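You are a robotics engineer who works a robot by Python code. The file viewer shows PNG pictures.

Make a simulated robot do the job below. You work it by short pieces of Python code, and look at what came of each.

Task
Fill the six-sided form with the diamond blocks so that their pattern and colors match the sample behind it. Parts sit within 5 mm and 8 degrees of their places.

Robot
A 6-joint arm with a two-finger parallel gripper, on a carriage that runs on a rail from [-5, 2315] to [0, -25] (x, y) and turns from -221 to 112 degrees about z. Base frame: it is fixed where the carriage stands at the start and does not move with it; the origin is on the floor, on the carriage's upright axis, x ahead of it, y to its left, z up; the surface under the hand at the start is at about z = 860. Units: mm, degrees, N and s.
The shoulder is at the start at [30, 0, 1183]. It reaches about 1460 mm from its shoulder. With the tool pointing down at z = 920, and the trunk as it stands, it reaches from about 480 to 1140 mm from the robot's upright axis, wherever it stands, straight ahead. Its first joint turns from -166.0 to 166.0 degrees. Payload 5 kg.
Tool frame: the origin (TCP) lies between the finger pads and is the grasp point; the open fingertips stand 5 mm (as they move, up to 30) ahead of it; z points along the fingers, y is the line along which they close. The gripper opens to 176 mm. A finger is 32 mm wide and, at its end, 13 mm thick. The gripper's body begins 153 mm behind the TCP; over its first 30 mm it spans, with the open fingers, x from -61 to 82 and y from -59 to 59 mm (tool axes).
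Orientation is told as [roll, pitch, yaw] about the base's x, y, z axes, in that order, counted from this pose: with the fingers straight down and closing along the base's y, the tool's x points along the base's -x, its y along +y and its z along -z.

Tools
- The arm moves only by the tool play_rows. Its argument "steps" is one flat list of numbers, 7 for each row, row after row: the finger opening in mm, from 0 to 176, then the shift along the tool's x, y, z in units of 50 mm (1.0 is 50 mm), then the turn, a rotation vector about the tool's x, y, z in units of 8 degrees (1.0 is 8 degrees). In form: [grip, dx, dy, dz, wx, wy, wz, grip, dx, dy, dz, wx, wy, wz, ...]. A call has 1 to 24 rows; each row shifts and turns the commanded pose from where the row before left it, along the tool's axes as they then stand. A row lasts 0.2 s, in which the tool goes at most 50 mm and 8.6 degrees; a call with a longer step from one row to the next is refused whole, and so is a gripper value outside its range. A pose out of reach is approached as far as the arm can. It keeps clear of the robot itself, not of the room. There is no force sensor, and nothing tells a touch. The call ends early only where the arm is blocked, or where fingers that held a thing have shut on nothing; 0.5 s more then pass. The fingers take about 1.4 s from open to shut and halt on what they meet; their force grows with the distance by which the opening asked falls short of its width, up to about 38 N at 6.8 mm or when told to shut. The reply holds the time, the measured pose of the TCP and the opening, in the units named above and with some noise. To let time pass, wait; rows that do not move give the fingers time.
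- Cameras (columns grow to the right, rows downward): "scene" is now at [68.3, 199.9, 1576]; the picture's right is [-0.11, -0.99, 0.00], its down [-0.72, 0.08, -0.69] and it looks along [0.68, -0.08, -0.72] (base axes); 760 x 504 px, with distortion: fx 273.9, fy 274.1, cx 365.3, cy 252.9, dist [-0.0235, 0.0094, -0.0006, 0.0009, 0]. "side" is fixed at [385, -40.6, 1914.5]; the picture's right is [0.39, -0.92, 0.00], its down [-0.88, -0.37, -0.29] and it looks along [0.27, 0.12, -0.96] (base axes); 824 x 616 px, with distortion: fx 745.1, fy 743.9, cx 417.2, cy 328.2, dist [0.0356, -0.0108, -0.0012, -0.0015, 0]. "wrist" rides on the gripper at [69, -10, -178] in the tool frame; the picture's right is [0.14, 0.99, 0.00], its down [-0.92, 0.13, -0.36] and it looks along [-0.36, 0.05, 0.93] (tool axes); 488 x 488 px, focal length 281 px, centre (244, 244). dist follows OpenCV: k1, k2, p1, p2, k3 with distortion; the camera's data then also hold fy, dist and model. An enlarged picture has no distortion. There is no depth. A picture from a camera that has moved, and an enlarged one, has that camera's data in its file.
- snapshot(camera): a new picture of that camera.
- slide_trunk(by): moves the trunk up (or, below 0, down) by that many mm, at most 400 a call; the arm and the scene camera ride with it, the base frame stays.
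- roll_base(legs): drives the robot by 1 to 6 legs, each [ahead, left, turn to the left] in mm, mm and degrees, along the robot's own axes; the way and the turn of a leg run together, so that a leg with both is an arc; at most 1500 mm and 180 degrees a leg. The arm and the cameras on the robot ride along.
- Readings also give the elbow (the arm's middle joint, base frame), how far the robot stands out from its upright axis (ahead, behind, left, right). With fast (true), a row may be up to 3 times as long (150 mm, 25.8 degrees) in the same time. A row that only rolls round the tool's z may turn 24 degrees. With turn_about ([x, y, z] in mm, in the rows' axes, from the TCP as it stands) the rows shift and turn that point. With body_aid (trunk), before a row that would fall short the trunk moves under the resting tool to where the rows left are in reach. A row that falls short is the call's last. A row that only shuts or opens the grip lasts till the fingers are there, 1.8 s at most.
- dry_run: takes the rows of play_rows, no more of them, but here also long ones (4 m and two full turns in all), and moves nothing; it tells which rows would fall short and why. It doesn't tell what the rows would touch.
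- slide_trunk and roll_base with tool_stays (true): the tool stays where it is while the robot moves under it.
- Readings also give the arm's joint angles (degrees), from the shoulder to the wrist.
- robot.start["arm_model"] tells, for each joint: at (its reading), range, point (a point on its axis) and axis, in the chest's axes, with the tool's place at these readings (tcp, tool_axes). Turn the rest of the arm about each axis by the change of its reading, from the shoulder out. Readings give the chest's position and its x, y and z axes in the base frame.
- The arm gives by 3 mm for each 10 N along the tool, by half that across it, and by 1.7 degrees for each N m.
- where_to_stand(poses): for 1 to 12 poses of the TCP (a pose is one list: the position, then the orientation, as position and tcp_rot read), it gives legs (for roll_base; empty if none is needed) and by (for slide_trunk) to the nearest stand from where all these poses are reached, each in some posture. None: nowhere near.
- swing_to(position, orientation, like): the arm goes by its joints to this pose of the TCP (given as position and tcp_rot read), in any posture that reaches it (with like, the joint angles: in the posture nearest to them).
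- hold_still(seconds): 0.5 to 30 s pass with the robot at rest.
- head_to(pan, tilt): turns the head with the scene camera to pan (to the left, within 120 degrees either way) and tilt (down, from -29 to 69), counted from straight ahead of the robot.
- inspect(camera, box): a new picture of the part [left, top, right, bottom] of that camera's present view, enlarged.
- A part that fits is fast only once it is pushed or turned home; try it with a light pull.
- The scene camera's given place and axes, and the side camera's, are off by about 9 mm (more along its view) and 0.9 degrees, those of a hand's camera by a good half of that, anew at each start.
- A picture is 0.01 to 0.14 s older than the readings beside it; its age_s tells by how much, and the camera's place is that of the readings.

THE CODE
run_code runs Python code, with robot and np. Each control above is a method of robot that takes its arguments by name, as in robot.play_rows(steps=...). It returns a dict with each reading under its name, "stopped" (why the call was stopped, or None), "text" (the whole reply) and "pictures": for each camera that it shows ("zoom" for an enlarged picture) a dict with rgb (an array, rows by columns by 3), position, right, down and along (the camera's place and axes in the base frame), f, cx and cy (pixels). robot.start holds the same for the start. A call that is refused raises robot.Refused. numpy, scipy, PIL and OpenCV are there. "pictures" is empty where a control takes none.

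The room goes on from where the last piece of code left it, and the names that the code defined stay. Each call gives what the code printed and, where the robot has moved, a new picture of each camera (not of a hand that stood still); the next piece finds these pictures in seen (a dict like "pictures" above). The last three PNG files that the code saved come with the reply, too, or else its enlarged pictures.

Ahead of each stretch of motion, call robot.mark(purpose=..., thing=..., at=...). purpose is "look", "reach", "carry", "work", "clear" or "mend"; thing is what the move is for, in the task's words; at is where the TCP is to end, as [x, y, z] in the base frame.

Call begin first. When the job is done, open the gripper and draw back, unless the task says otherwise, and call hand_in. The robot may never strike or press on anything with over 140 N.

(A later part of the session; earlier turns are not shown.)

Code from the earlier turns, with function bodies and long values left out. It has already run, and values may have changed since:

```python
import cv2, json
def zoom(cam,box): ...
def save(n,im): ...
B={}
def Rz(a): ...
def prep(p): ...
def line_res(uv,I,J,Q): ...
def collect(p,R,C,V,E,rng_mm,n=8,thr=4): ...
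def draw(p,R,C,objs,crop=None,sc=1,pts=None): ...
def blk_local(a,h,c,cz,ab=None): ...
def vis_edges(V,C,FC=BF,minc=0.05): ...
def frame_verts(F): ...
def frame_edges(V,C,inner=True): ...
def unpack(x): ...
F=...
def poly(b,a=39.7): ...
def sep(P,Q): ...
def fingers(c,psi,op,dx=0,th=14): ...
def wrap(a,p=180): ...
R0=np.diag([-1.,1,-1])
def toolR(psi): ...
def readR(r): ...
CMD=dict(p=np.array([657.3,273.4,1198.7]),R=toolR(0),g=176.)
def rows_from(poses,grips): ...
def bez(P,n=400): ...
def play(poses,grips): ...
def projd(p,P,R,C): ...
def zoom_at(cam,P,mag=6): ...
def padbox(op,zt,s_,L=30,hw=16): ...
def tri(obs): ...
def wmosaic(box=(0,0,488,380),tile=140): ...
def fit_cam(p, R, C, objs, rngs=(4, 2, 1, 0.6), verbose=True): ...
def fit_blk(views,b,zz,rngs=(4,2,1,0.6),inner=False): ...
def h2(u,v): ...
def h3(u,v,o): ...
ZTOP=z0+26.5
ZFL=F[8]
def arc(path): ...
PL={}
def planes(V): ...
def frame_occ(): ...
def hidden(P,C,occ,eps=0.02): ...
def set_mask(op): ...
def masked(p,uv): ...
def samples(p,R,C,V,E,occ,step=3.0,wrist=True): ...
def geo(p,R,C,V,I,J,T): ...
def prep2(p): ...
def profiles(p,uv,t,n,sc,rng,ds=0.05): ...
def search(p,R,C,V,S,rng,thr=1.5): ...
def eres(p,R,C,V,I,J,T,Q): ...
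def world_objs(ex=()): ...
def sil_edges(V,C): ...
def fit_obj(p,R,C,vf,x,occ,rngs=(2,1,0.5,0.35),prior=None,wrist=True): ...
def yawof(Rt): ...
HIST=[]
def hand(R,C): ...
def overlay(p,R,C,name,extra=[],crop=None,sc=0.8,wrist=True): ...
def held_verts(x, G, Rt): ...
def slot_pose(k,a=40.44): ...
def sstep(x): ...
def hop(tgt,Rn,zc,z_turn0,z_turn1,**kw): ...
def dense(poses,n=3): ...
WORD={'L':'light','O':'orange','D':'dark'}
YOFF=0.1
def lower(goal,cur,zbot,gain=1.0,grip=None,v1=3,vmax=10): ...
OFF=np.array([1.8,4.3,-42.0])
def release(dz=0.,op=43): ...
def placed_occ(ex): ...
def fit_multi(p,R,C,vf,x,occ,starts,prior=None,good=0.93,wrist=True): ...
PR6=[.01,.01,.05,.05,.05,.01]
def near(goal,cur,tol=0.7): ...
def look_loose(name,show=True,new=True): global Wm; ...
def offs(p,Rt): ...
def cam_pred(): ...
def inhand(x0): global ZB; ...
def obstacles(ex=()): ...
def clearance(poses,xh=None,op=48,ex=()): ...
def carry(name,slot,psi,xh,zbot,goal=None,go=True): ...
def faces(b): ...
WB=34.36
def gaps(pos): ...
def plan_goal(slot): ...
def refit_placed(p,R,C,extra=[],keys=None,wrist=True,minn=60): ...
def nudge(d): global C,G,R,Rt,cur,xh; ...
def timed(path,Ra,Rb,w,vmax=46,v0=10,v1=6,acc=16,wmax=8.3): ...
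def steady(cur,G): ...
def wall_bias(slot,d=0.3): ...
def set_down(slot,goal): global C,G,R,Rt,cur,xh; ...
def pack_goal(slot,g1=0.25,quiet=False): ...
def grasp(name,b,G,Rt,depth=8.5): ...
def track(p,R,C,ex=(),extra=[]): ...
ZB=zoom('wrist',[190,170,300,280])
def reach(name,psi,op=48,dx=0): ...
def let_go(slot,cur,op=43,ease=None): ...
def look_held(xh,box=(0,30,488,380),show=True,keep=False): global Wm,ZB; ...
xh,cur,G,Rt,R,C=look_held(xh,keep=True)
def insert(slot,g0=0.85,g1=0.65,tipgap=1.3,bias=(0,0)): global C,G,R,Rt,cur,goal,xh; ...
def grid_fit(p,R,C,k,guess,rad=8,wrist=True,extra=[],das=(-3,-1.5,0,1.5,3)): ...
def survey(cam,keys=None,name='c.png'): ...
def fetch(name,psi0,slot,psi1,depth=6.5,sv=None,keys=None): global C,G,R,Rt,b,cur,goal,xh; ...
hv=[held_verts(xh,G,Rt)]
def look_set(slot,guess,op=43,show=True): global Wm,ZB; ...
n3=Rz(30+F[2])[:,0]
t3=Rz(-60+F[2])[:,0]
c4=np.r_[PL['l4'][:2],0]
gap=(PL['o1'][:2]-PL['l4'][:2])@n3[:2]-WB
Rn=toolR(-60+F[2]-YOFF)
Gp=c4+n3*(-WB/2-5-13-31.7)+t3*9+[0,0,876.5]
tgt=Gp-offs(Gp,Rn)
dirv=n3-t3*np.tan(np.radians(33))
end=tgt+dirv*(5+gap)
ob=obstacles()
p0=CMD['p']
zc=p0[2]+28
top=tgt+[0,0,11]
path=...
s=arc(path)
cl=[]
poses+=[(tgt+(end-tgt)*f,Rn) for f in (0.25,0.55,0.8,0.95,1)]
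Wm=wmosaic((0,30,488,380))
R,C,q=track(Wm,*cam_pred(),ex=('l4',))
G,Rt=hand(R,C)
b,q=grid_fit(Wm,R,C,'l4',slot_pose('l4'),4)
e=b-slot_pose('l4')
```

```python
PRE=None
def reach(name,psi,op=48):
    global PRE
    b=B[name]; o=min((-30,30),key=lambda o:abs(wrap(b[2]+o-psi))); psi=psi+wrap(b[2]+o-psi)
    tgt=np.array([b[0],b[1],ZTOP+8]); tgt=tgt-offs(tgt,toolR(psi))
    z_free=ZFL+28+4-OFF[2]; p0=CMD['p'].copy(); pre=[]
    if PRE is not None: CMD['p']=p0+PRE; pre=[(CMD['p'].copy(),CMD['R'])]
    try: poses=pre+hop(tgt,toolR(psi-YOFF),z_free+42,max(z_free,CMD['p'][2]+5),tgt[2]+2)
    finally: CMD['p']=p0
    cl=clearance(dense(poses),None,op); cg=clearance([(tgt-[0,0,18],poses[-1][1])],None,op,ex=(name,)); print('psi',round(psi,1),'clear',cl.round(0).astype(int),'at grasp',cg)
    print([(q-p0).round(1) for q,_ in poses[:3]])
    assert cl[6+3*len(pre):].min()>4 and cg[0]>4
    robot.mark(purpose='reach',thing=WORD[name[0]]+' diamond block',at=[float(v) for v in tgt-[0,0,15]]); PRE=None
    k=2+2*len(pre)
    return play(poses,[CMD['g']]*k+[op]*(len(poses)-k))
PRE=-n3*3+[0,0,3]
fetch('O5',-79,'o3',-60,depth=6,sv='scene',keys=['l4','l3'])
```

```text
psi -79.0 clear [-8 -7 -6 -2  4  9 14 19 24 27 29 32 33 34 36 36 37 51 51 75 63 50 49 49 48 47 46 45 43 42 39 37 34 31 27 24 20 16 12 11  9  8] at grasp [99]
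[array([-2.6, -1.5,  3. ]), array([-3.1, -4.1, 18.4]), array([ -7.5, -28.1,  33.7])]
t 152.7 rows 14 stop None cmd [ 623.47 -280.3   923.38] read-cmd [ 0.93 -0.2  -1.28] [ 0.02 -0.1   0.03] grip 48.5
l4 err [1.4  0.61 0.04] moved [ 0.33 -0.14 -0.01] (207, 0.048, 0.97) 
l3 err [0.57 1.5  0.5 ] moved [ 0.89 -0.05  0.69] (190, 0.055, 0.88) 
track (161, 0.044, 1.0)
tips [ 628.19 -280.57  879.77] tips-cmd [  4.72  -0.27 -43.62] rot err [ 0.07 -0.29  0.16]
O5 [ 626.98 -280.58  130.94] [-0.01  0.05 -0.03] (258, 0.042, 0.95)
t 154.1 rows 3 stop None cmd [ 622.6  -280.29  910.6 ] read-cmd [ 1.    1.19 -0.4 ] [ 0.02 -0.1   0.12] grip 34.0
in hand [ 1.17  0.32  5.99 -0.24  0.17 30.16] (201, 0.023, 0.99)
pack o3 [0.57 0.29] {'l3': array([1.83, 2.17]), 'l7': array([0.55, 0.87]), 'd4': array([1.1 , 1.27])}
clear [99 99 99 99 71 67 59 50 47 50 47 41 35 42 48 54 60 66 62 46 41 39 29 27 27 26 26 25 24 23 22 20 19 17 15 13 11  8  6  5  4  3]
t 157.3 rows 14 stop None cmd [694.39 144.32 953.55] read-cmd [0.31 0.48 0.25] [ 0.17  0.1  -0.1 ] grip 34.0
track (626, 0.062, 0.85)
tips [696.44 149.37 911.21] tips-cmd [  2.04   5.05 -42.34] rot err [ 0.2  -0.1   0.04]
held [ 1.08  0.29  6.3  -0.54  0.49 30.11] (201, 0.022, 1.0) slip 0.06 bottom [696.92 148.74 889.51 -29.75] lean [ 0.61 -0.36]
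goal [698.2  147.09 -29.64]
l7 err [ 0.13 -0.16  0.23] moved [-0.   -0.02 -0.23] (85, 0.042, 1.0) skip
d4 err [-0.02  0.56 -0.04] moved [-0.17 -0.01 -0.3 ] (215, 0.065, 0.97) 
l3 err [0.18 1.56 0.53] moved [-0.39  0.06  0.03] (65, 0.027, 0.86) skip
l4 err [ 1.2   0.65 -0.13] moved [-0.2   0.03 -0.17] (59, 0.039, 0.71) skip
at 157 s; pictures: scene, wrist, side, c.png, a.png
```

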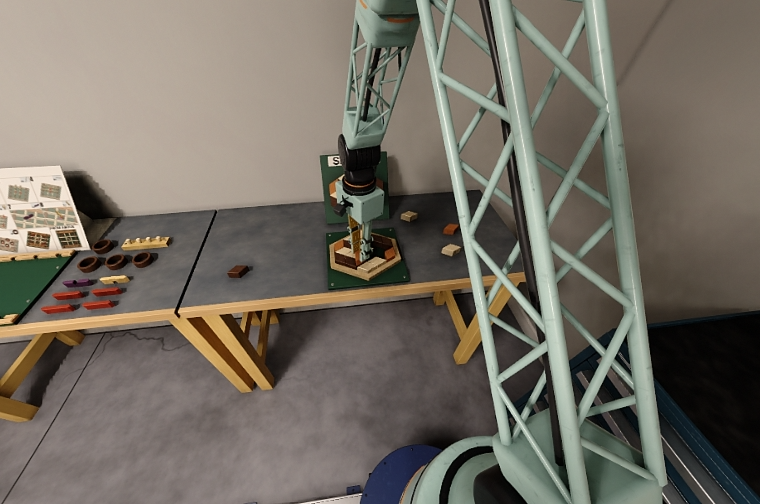

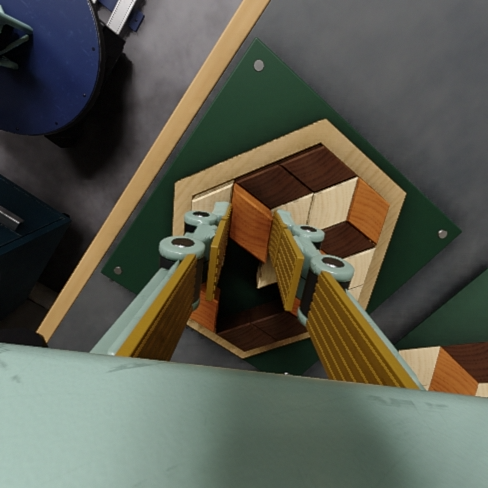

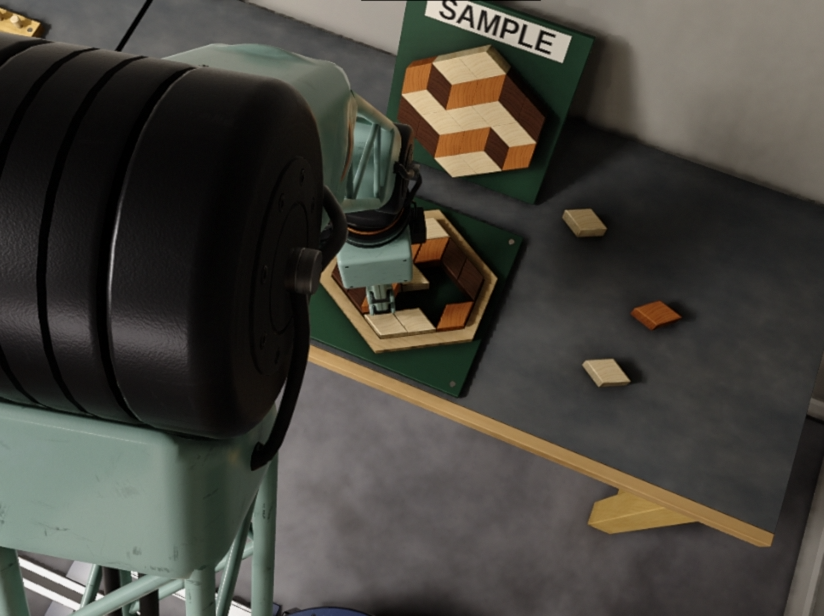

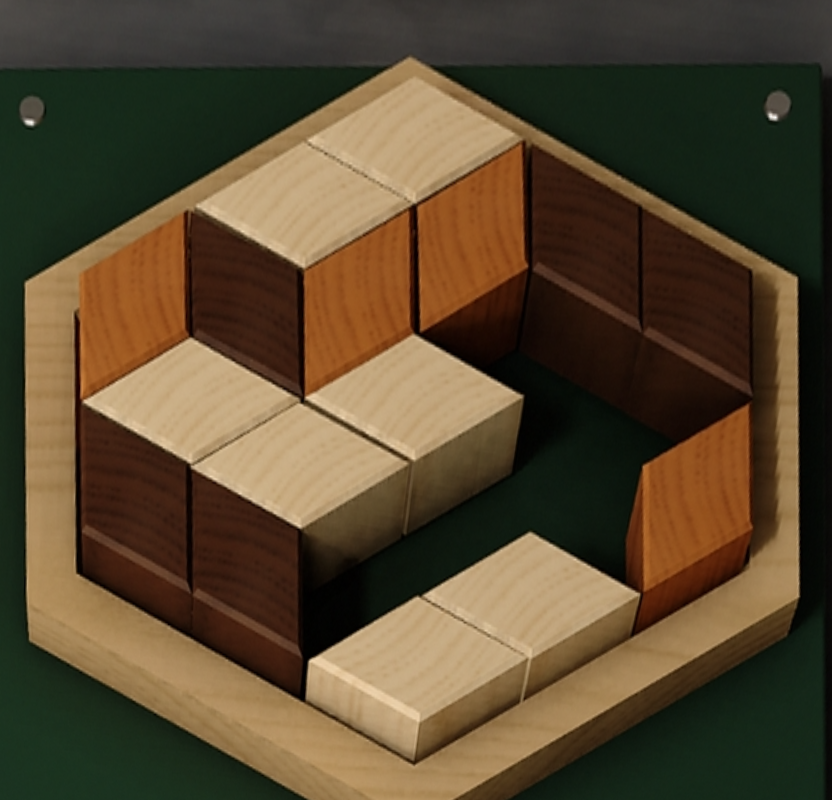

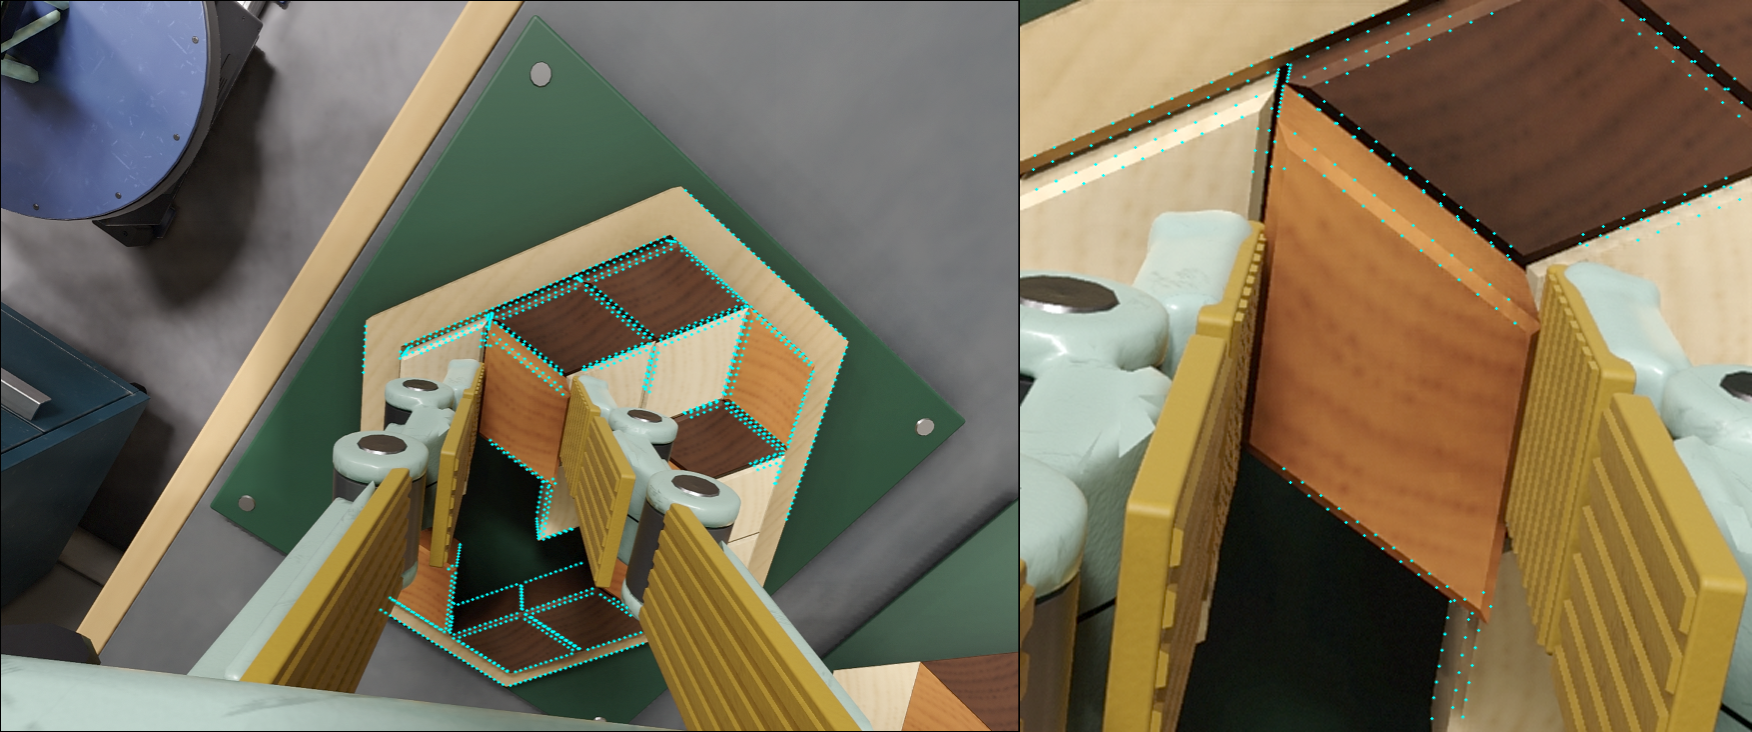

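```python
insert('o3',1.1,0.55,tipgap=1.8)
let_go('o3',cur,op=37)
fetch('O3',-108,'o4',-60,depth=6,sv='scene',keys=['o3','l4','l8'])
```

```text
pack o3 [0.35 0.67] {'l3': array([1.83, 2.17]), 'l7': array([0.55, 0.87]), 'd4': array([1.21, 1.24])}
shift [ 0.92 -1.07] [-0.32  0.55] -23.55
t 158.9 rows 6 stop None cmd [694.99 143.8  930.  ] read-cmd [-0.09  1.9  -0.2 ] [ 0.17  0.1  -0.21] grip 34.0
track (618, 0.053, 0.9)
tips [697.44 148.56 887.77] tips-cmd [  2.45   4.76 -42.23] rot err [ 0.16 -0.02 -0.04]
held [ 1.08  0.29  6.3  -0.54  0.49 30.11] (156, 0.043, 0.99) slip 0.09 bottom [697.89 147.91 866.07 -29.72] lean [ 0.69 -0.32]
goal [697.98 147.47 -29.64]
t 159.7 rows 1 stop None cmd [694.99 143.8  930.  ] read-cmd [-0.19  1.8   0.  ] [ 0.09  0.05 -0.21] grip 37.3
track (623, 0.054, 0.88)
tips [697.35 148.52 887.86] tips-cmd [  2.36   4.72 -42.14] rot err [ 0.15 -0.09 -0.05]
free fit [ -0.01   0.01   0.03  -0.03  -0.04 -28.85] (195, 0.047, 1.0)
o3 err [-0.1   0.71  0.78] from release [-0.36 -0.4   0.87] (196, 0.048, 0.99)
l7 err [ 0.06 -0.19  0.23] moved [-0.07 -0.04 -0.24] (49, 0.018, 1.0) skip
d4 err [ 0.04  0.61 -0.09] moved [ 0.06  0.06 -0.05] (201, 0.038, 0.86) 
l3 err [0.22 1.55 0.55] moved [-0.35  0.05  0.06] (58, 0.032, 0.88) skip
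l4 err [1.14 0.69 0.05] moved [-0.26  0.08  0.01] (119, 0.034, 0.87) 
psi -108.5 clear [ 7 12 17 21 25 29 30 32 34 35 36 37 37 38 38 38 40 52 51 63 51 48 47 46 45 43 42 39 37 35 31 28 24 20 17 13 11 10  8] at grasp [61.45]
[array([ 1.7, -4.5, 15.2]), array([ 11.8, -31.4,  26.6]), array([ 26.8, -71.2,  32.3])]
t 162.8 rows 13 stop None cmd [ 836.29 -231.13  923.7 ] read-cmd [0.41 0.43 0.3 ] [0.03 0.09 0.04] grip 48.4
o3 err [0.38 0.77 0.72] moved [ 0.48  0.06 -0.07] (185, 0.027, 0.72) 
l4 err [ 1.45  0.7  -0.02] moved [ 0.32  0.01 -0.07] (192, 0.033, 0.98) 
l8 err [ 0.13 -0.32 -0.22] moved [ 0.39  0.11 -0.1 ] (169, 0.089, 0.84) 
track (138, 0.031, 0.98)
tips [ 842.84 -229.4   882.24] tips-cmd [  6.55   1.72 -41.46] rot err [0.03 0.07 0.23]
O3 [ 841.7  -229.38  101.46] [-0.01  0.02 -0.01] (258, 0.031, 0.85)
t 164.3 rows 3 stop None cmd [ 835.51 -231.09  909.55] read-cmd [-0.21  0.89  1.25] [0.   0.   0.18] grip 34.0
in hand [ 0.55  0.32  5.52 -0.2   0.02 30.06] (202, 0.02, 0.9)
pack o4 [0.6  0.58] {'l4': array([2.26, 2.27]), 'l8': array([0.6 , 0.75]), 'o3': array([1.3, 1.8])}
clear [67 67 66 63 59 56 49 44 49 51 53 56 57 58 60 57 44 41 36 27 27 27 27 26 25 25 24 22 21 19 17 15 12 10  8  6  5  4  3]
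t 167.2 rows 13 stop None cmd [715.   109.13 954.03] read-cmd [-2.1   1.57  0.37] [ 0.01 -0.22  0.2 ] grip 34.0
track (843, 0.063, 0.81)
tips [717.32 113.28 912.4 ] tips-cmd [  2.32   4.15 -41.64] rot err [ 0.03 -0.33  0.34]
held [ 0.49  0.28  5.86 -0.49  0.5  30.01] (201, 0.023, 1.0) slip 0.06 bottom [717.62 113.1  890.26 -29.45] lean [ 0.34 -0.22]
goal [718.67 112.49 -29.64]
l7 err [ 0.12 -0.19  0.33] moved [-0.01 -0.04 -0.13] (200, 0.045, 0.86) 
l8 err [-0.29 -0.33  0.08] moved [-0.42 -0.    0.3 ] (69, 0.059, 0.99) skip
l3 err [0.25 1.56 0.63] moved [-0.32  0.06  0.13] (203, 0.054, 0.93) 
l4 err [1.03 0.75 0.01] moved [-0.42  0.05  0.04] (61, 0.054, 0.89) skip
o3 err [-0.08  0.74  0.79] moved [-0.46 -0.02  0.07] (200, 0.033, 0.98)
at 167 s; pictures: scene, wrist, side, b.png, c.png, a.png
```

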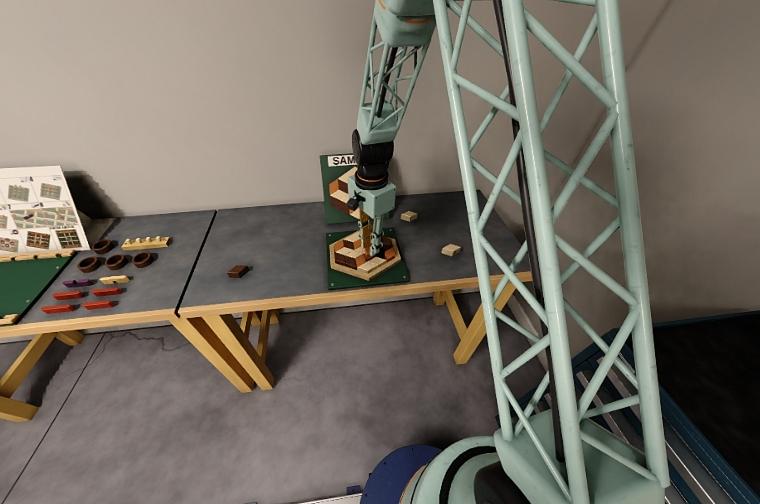

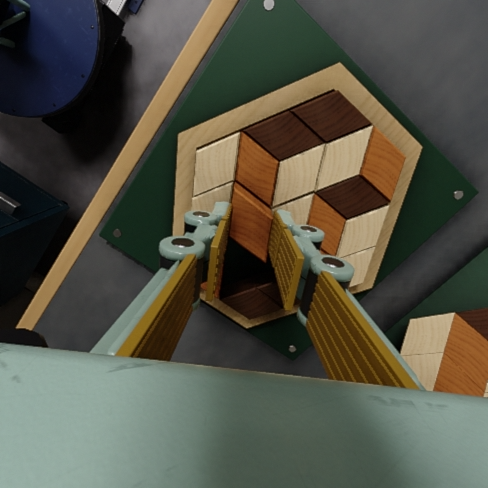

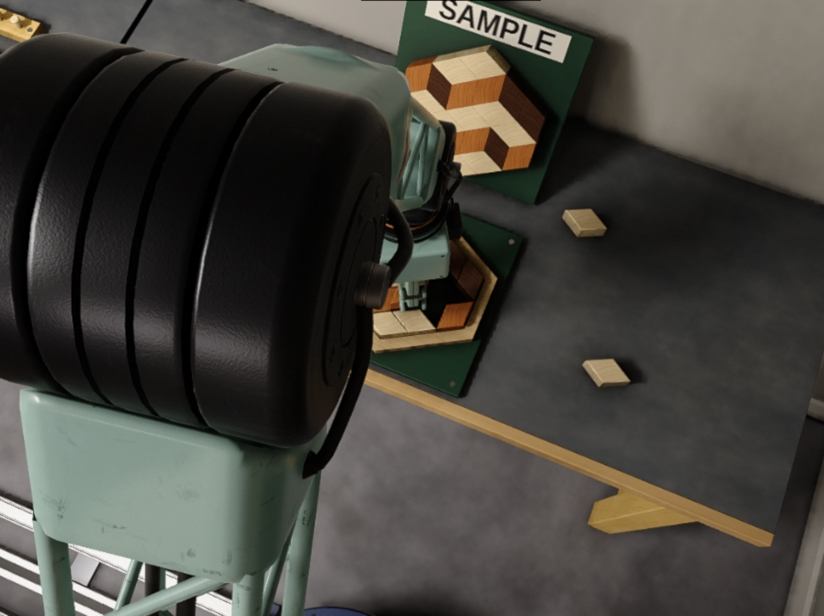

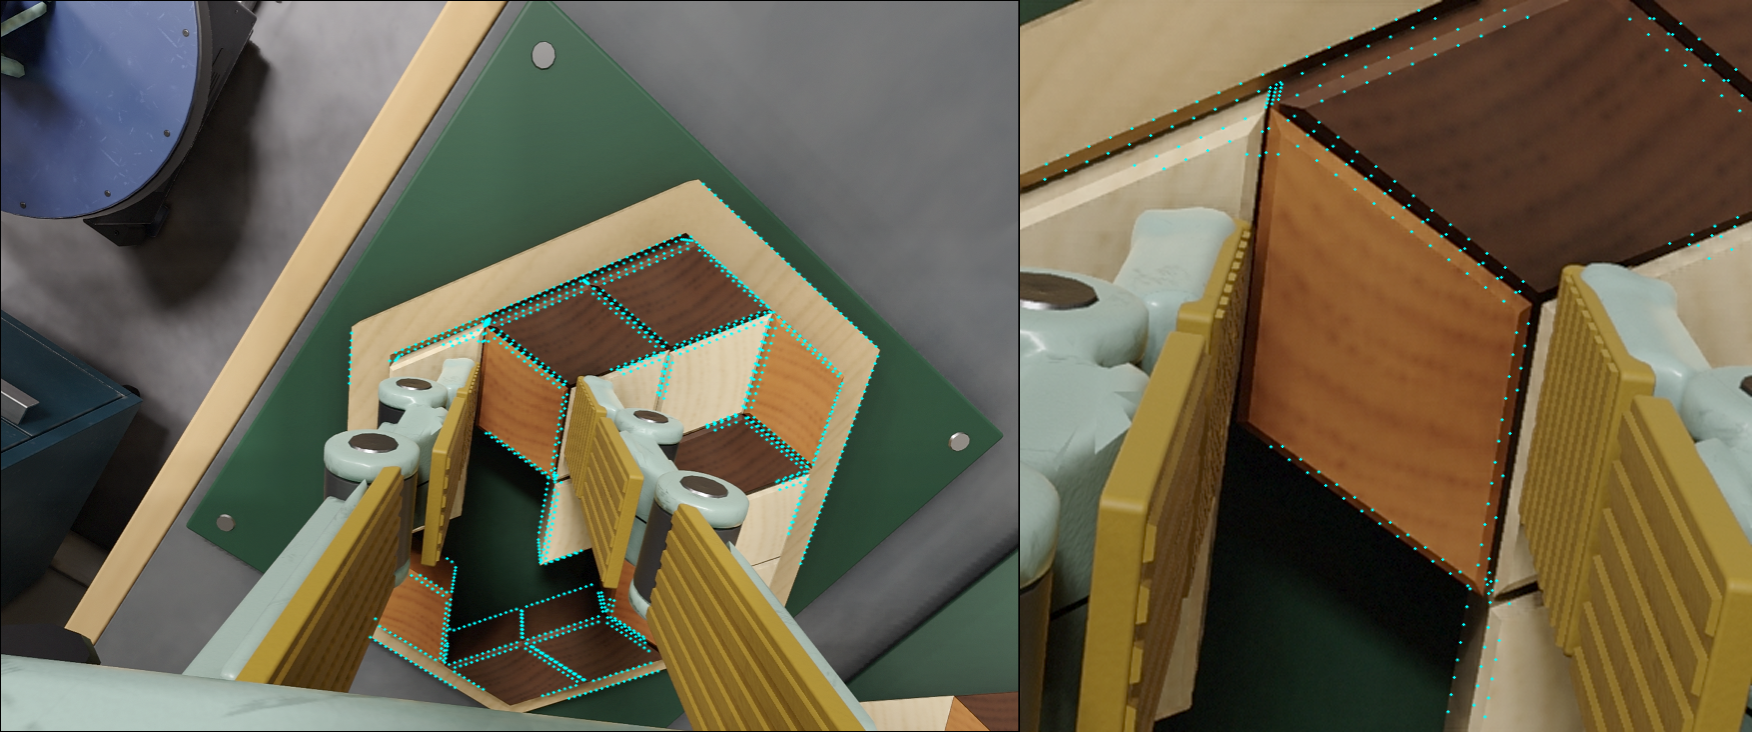

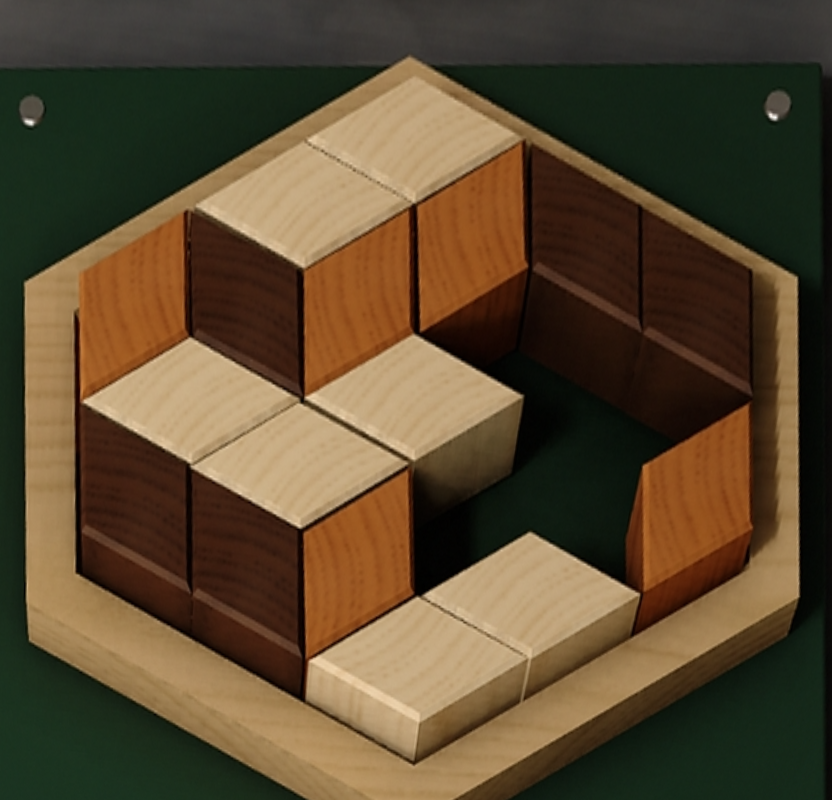

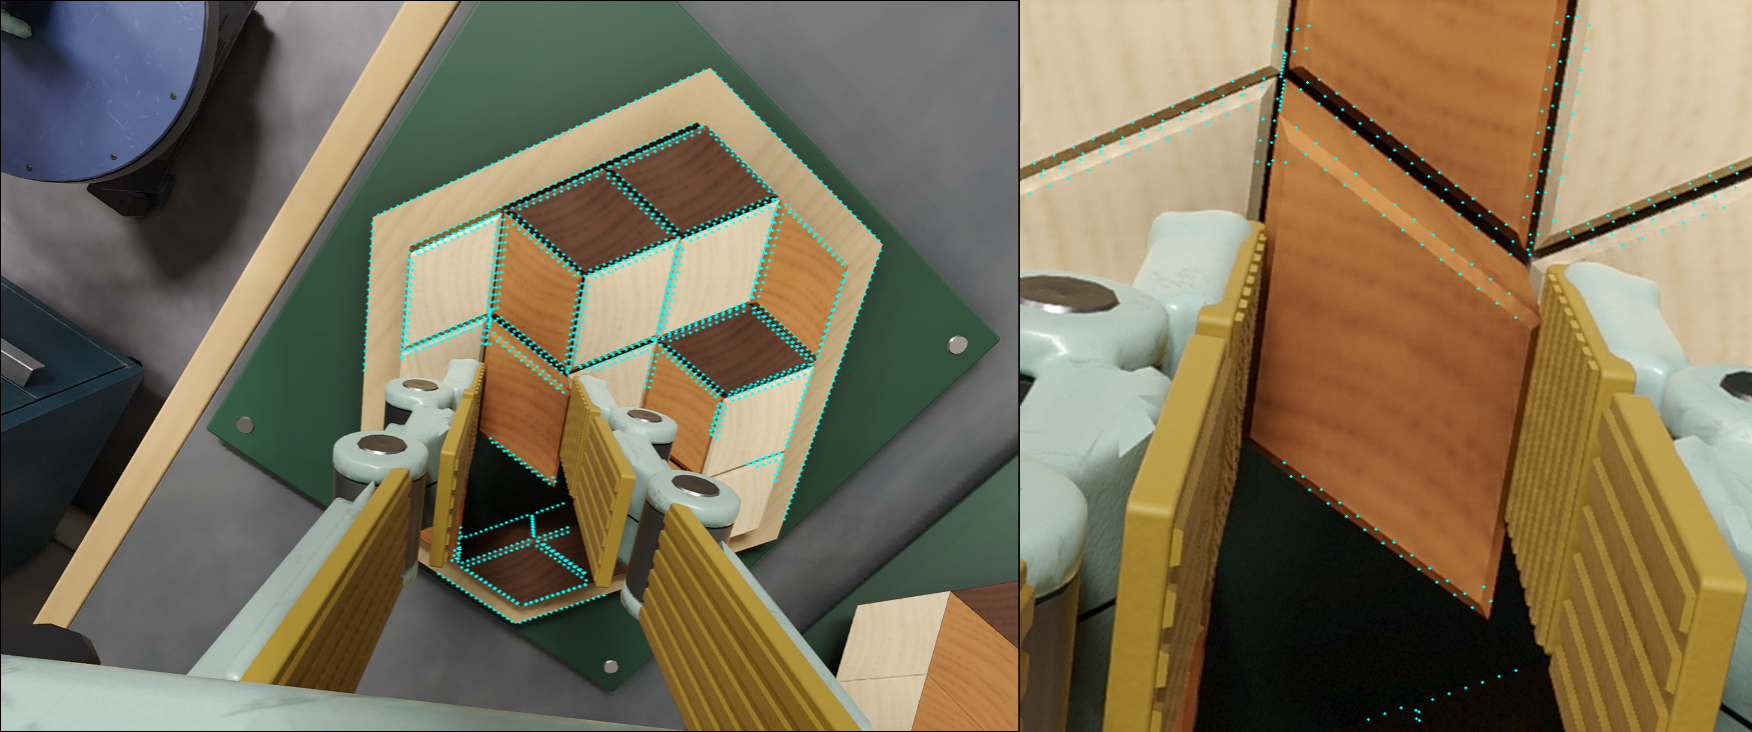

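```python
PL['l4'][0]-=0.38; PL['l8']+=[-0.42,0,0.3]
insert('o4',0.9,0.4,tipgap=1.8)
let_go('o4',cur,op=37)
fetch('L7',-123,'l5',-120,depth=6.3,sv='scene')
```

```text
pack o4 [-0.09  1.01] {'l4': array([1.93, 1.95]), 'l8': array([1.06, 1.12]), 'o3': array([1.27, 1.82])}
shift [ 0.27 -0.42] [-0.29  0.5 ] -24.26
t 168.8 rows 6 stop None cmd [714.98 109.21 929.77] read-cmd [-0.58  0.69  0.93] [0.   0.   0.08] grip 34.0
track (859, 0.054, 0.85)
tips [717.28 114.08 887.91] tips-cmd [  2.3    4.87 -41.87] rot err [ 0.03 -0.18  0.19]
held [ 0.49  0.28  5.86 -0.49  0.5  30.01] (152, 0.044, 1.0) slip 0.09 bottom [717.52 113.9  865.77 -29.78] lean [ 0.49 -0.22]
goal [717.98 112.91 -29.64]
t 169.4 rows 1 stop None cmd [714.98 109.21 929.77] read-cmd [-0.58  0.69  1.03] [ 0.05 -0.09  0.08] grip 37.2
track (864, 0.055, 0.86)
tips [717.26 114.13 888.16] tips-cmd [  2.28   4.92 -41.62] rot err [ 0.02 -0.24  0.21]
free fit [  0.05  -0.07  -0.23   0.11  -0.37 -29.62] (166, 0.04, 1.0)
o4 err [-0.25  1.85 -0.01] from release [ 0.31 -0.14  0.13] (185, 0.044, 1.0)
l7 err [ 0.07 -0.21  0.35] moved [-0.05 -0.02  0.02] (185, 0.058, 0.89) 
l8 err [-0.34 -0.37  0.  ] moved [-0.06 -0.05 -0.08] (26, 0.035, 0.96) skip
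l3 err [0.22 1.49 0.56] moved [-0.03 -0.07 -0.07] (174, 0.058, 0.98) 
l4 err [1.03 0.66 0.04] moved [-0.05 -0.04  0.06] (43, 0.067, 0.93) skip
o3 err [-0.16  1.31  0.04] moved [-0.09  0.57 -0.75] (170, 0.058, 0.91) 
psi -123.4 clear [ 7 12 18 22 26 30 32 34 36 36 37 38 38 39 52 51 58 51 47 46 44 42 39 37 33 29 25 21 17 13 11 10  8] at grasp [99]
[array([ 0.1, -4.1, 15.9]), array([  1.1, -32.8,  28.6]), array([  2.4, -73.7,  34.1])]
t 172.0 rows 11 stop None cmd [ 724.91 -191.74  923.81] read-cmd [-1.21  0.94  0.79] [ 0.08 -0.06  0.13] grip 48.4
track (53, 0.033, 1.0)
tips [ 728.9  -189.49  882.41] tips-cmd [  4.     2.25 -41.4 ] rot err [ 0.08 -0.05  0.21]
L7 [ 729.72 -190.26   86.6 ] [-0.01 -0.    0.03] (258, 0.034, 0.88)
t 173.5 rows 3 stop None cmd [ 725.45 -192.24  909.29] read-cmd [1.45 0.94 1.41] [ 0.08 -0.06  0.21] grip 34.4
in hand [ 1.    0.32  7.05 -0.11 -0.05 30.14] (200, 0.025, 0.97)
pack l5 [ 0.23 -0.72] {'l4': array([0.07, 0.09]), 'd1': array([1.19, 1.2 ]), 'o2': array([0.52, 1.19])}
clear [99 99 99 99 99 99 99 99 99 99 74 60 45 40 33 27 27 27 26 26 25 24 22 21 18 16 13 11  8  6  5  4  3]
t 176.1 rows 11 stop None cmd [765.22  90.88 952.23] read-cmd [0.48 1.52 0.77] [ 0.    0.   -0.22] grip 34.4
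track (1026, 0.058, 0.89)
tips [768.8   96.05 910.93] tips-cmd [  3.58   5.17 -41.3 ] rot err [ 0.06 -0.09 -0.03]
held [ 0.95  0.3   7.22 -0.13  0.06 30.13] (200, 0.025, 0.98) slip 0.02 bottom [768.58  95.16 890.15 -89.78] lean [-0.01 -0.18]
goal [768.97  93.99  90.36]
d2 err [-0.08 -0.53  0.02] moved [ 0.08 -0.07 -0.05] (57, 0.045, 0.91) skip
d1 err [-0.03 -1.13  0.01] moved [-0.05 -0.09 -0.02] (70, 0.021, 0.9) skip
l4 err [1.04 0.77 0.1 ] moved [-0.04  0.07  0.13] (103, 0.062, 0.9) skip
o1 err [ 0.55  0.23 -0.09] moved [ 0.29  0.19 -0.12] (174, 0.031, 0.87) 
o2 err [ 0.7  -0.48  0.91] moved [ 0.02 -0.02 -0.06] (211, 0.027, 0.94) 
o4 err [-1.24  3.57  0.05] moved [-0.99  1.72  0.06] (47, 0.03, 0.89) skip
at 176 s; pictures: scene, wrist, side, b.png, c.png, a.png
```

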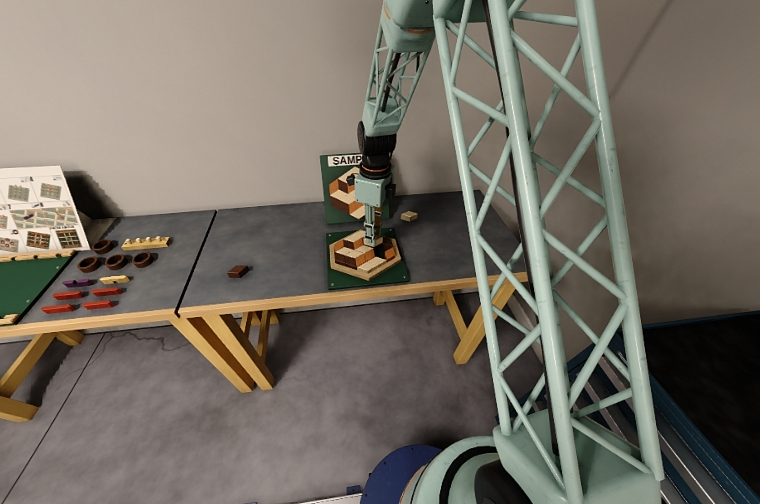

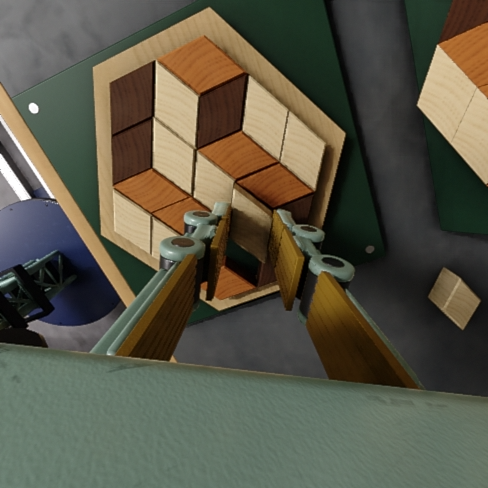

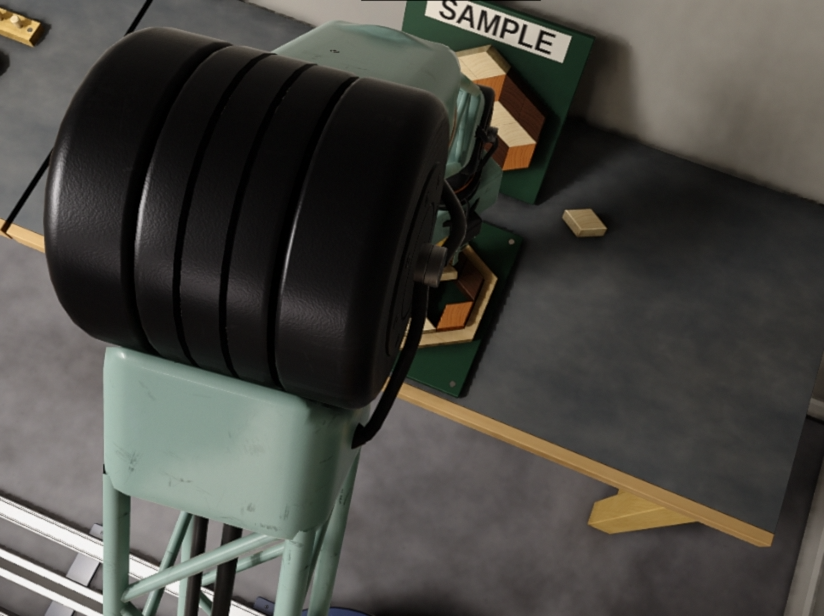

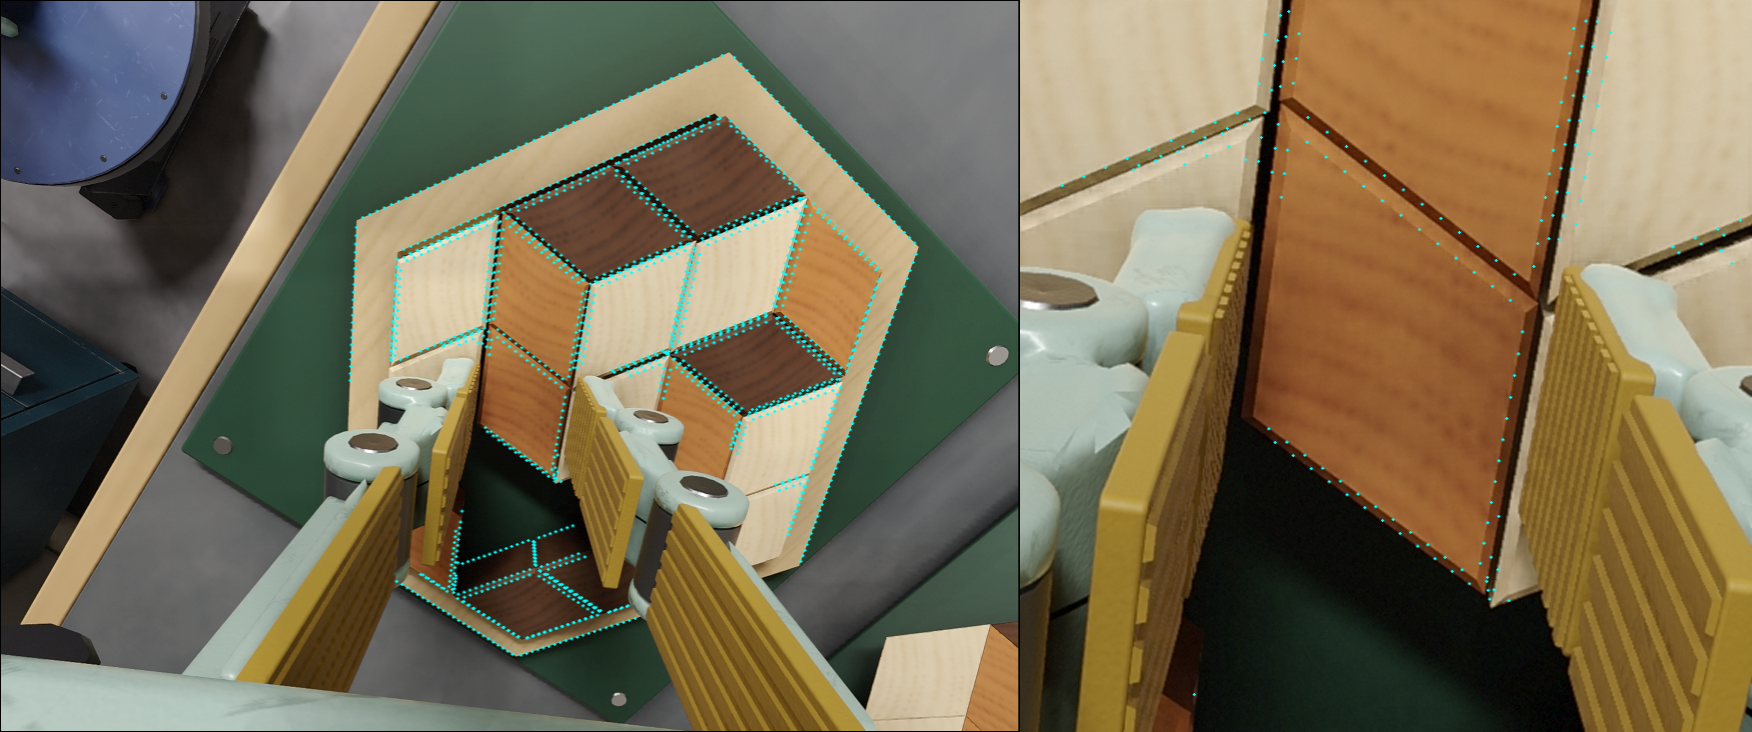

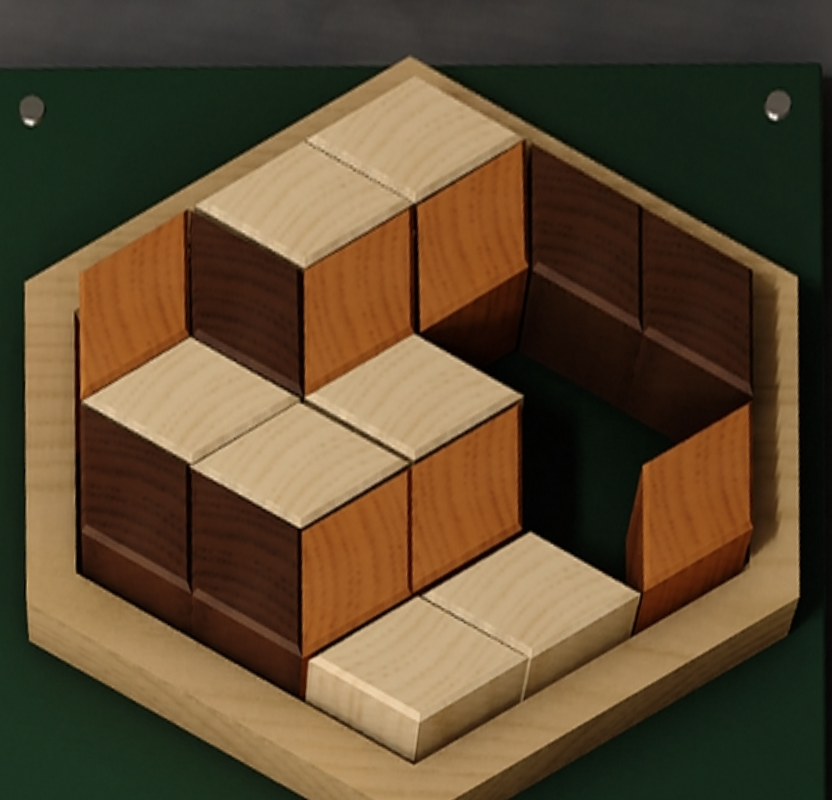

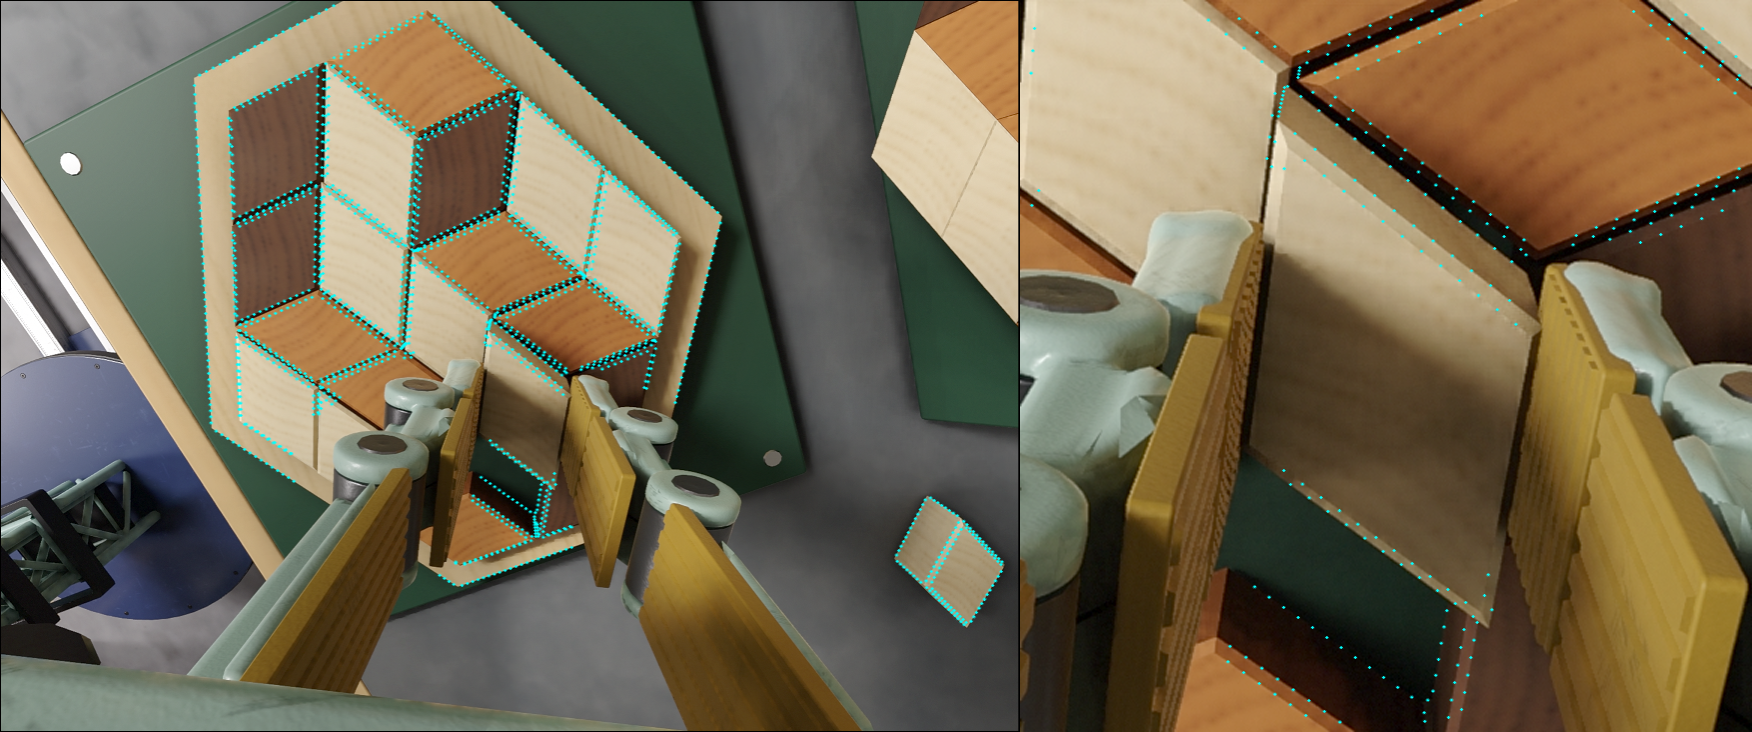

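```python
insert('l5',0.8,0.2,tipgap=1.8)
let_go('l5',cur,op=37)
fetch('L4',-64,'l6',-60,depth=6.3,sv='scene')
```

```text
pack l5 [ 0.62 -0.05] {'l4': array([0.07, 0.09]), 'd1': array([1.19, 1.2 ]), 'o2': array([0.55, 1.18])}
shift [ 0.25 -0.59] [0.34 0.6 ] -22.77
t 177.6 rows 6 stop None cmd [765.81  90.89 929.46] read-cmd [-0.41  1.51  1.84] [0.14 0.04 0.14] grip 34.4
track (1006, 0.053, 0.92)
tips [769.51  96.3  887.09] tips-cmd [  3.69   5.41 -42.36] rot err [-0.01 -0.01  0.33]
held [ 0.95  0.3   7.22 -0.13  0.06 30.13] (156, 0.041, 0.95) slip 0.09 bottom [769.27  95.38 866.31 -89.27] lean [ 0.07 -0.1 ]
goal [769.35  94.67  90.36]
t 178.4 rows 1 stop None cmd [765.81  90.89 929.46] read-cmd [-0.41  1.51  1.94] [ 0.09 -0.05  0.14] grip 37.1
track (997, 0.056, 0.91)
tips [769.58  96.25 887.29] tips-cmd [  3.76   5.36 -42.17] rot err [ 0.01 -0.06  0.34]
free fit [ -0.01  -0.05  -0.19  -0.15   0.27 -89.24] (191, 0.029, 0.99)
l5 err [0.35 0.4  0.37] from release [-0.18 -0.26  0.01] (193, 0.031, 0.99)
d2 err [-0.12 -0.59 -0.02] moved [ 0.04 -0.13 -0.09] (114, 0.039, 0.86) 
d1 err [-0.23 -1.05  0.29] moved [-0.25 -0.01  0.26] (51, 0.042, 0.98) skip
l4 err [1.27 3.02 0.14] moved [0.2  2.32 0.17] (88, 0.024, 0.83) skip
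o1 err [ 0.57  0.2  -0.06] moved [ 0.02 -0.02  0.03] (174, 0.027, 0.86) 
o2 err [ 0.73 -0.44  0.78] moved [ 0.03  0.04 -0.14] (189, 0.03, 0.9) 
o4 err [-0.67  3.74 -0.07] moved [-0.43  1.89 -0.05] (36, 0.007, 0.69) skip
psi -63.7 clear [ 7 12 18 22 27 31 33 35 37 37 38 38 38 36 28 21 14 17 24 31 38 34 30 25 21 17 13 11 10  8] at grasp [51.48]
[array([ 2.3, -2.4, 16. ]), array([ 21.5, -22.2,  29.8]), array([ 48.5, -50.1,  35.1])]
t 180.9 rows 10 stop None cmd [937.1  -86.06 923.35] read-cmd [0.5  0.26 0.05] [ 0.18  0.31 -0.07] grip 48.0
track (57, 0.05, 0.93)
tips [943.95 -83.4  881.17] tips-cmd [  6.84   2.66 -42.18] rot err [3.21 1.05 0.32]
L4 [942.63 -82.55  86.22] [-0.   -0.   -0.04] (258, 0.044, 0.7)
Traceback (most recent call last):
  File "code59", line 4, in <module>
    fetch('L4',-64,'l6',-60,depth=6.3,sv='scene')
    ~~~~~^^^^^^^^^^^^^^^^^^^^^^^^^^^^^^^^^^^^^^^^
  File "code51", line 28, in fetch
    b,q,G,Rt,R,C=look_loose(name); assert q[2]>0.8 and np.linalg.norm((b-B[name])[:2])<1.5
                                          ^^^^^^^^^^^^^^^^^^^^^^^^^^^^^^^^^^^^^^^^^^^^^^^^
AssertionError
at 181 s; pictures: scene, wrist, side, b.png, c.png, a.png
```

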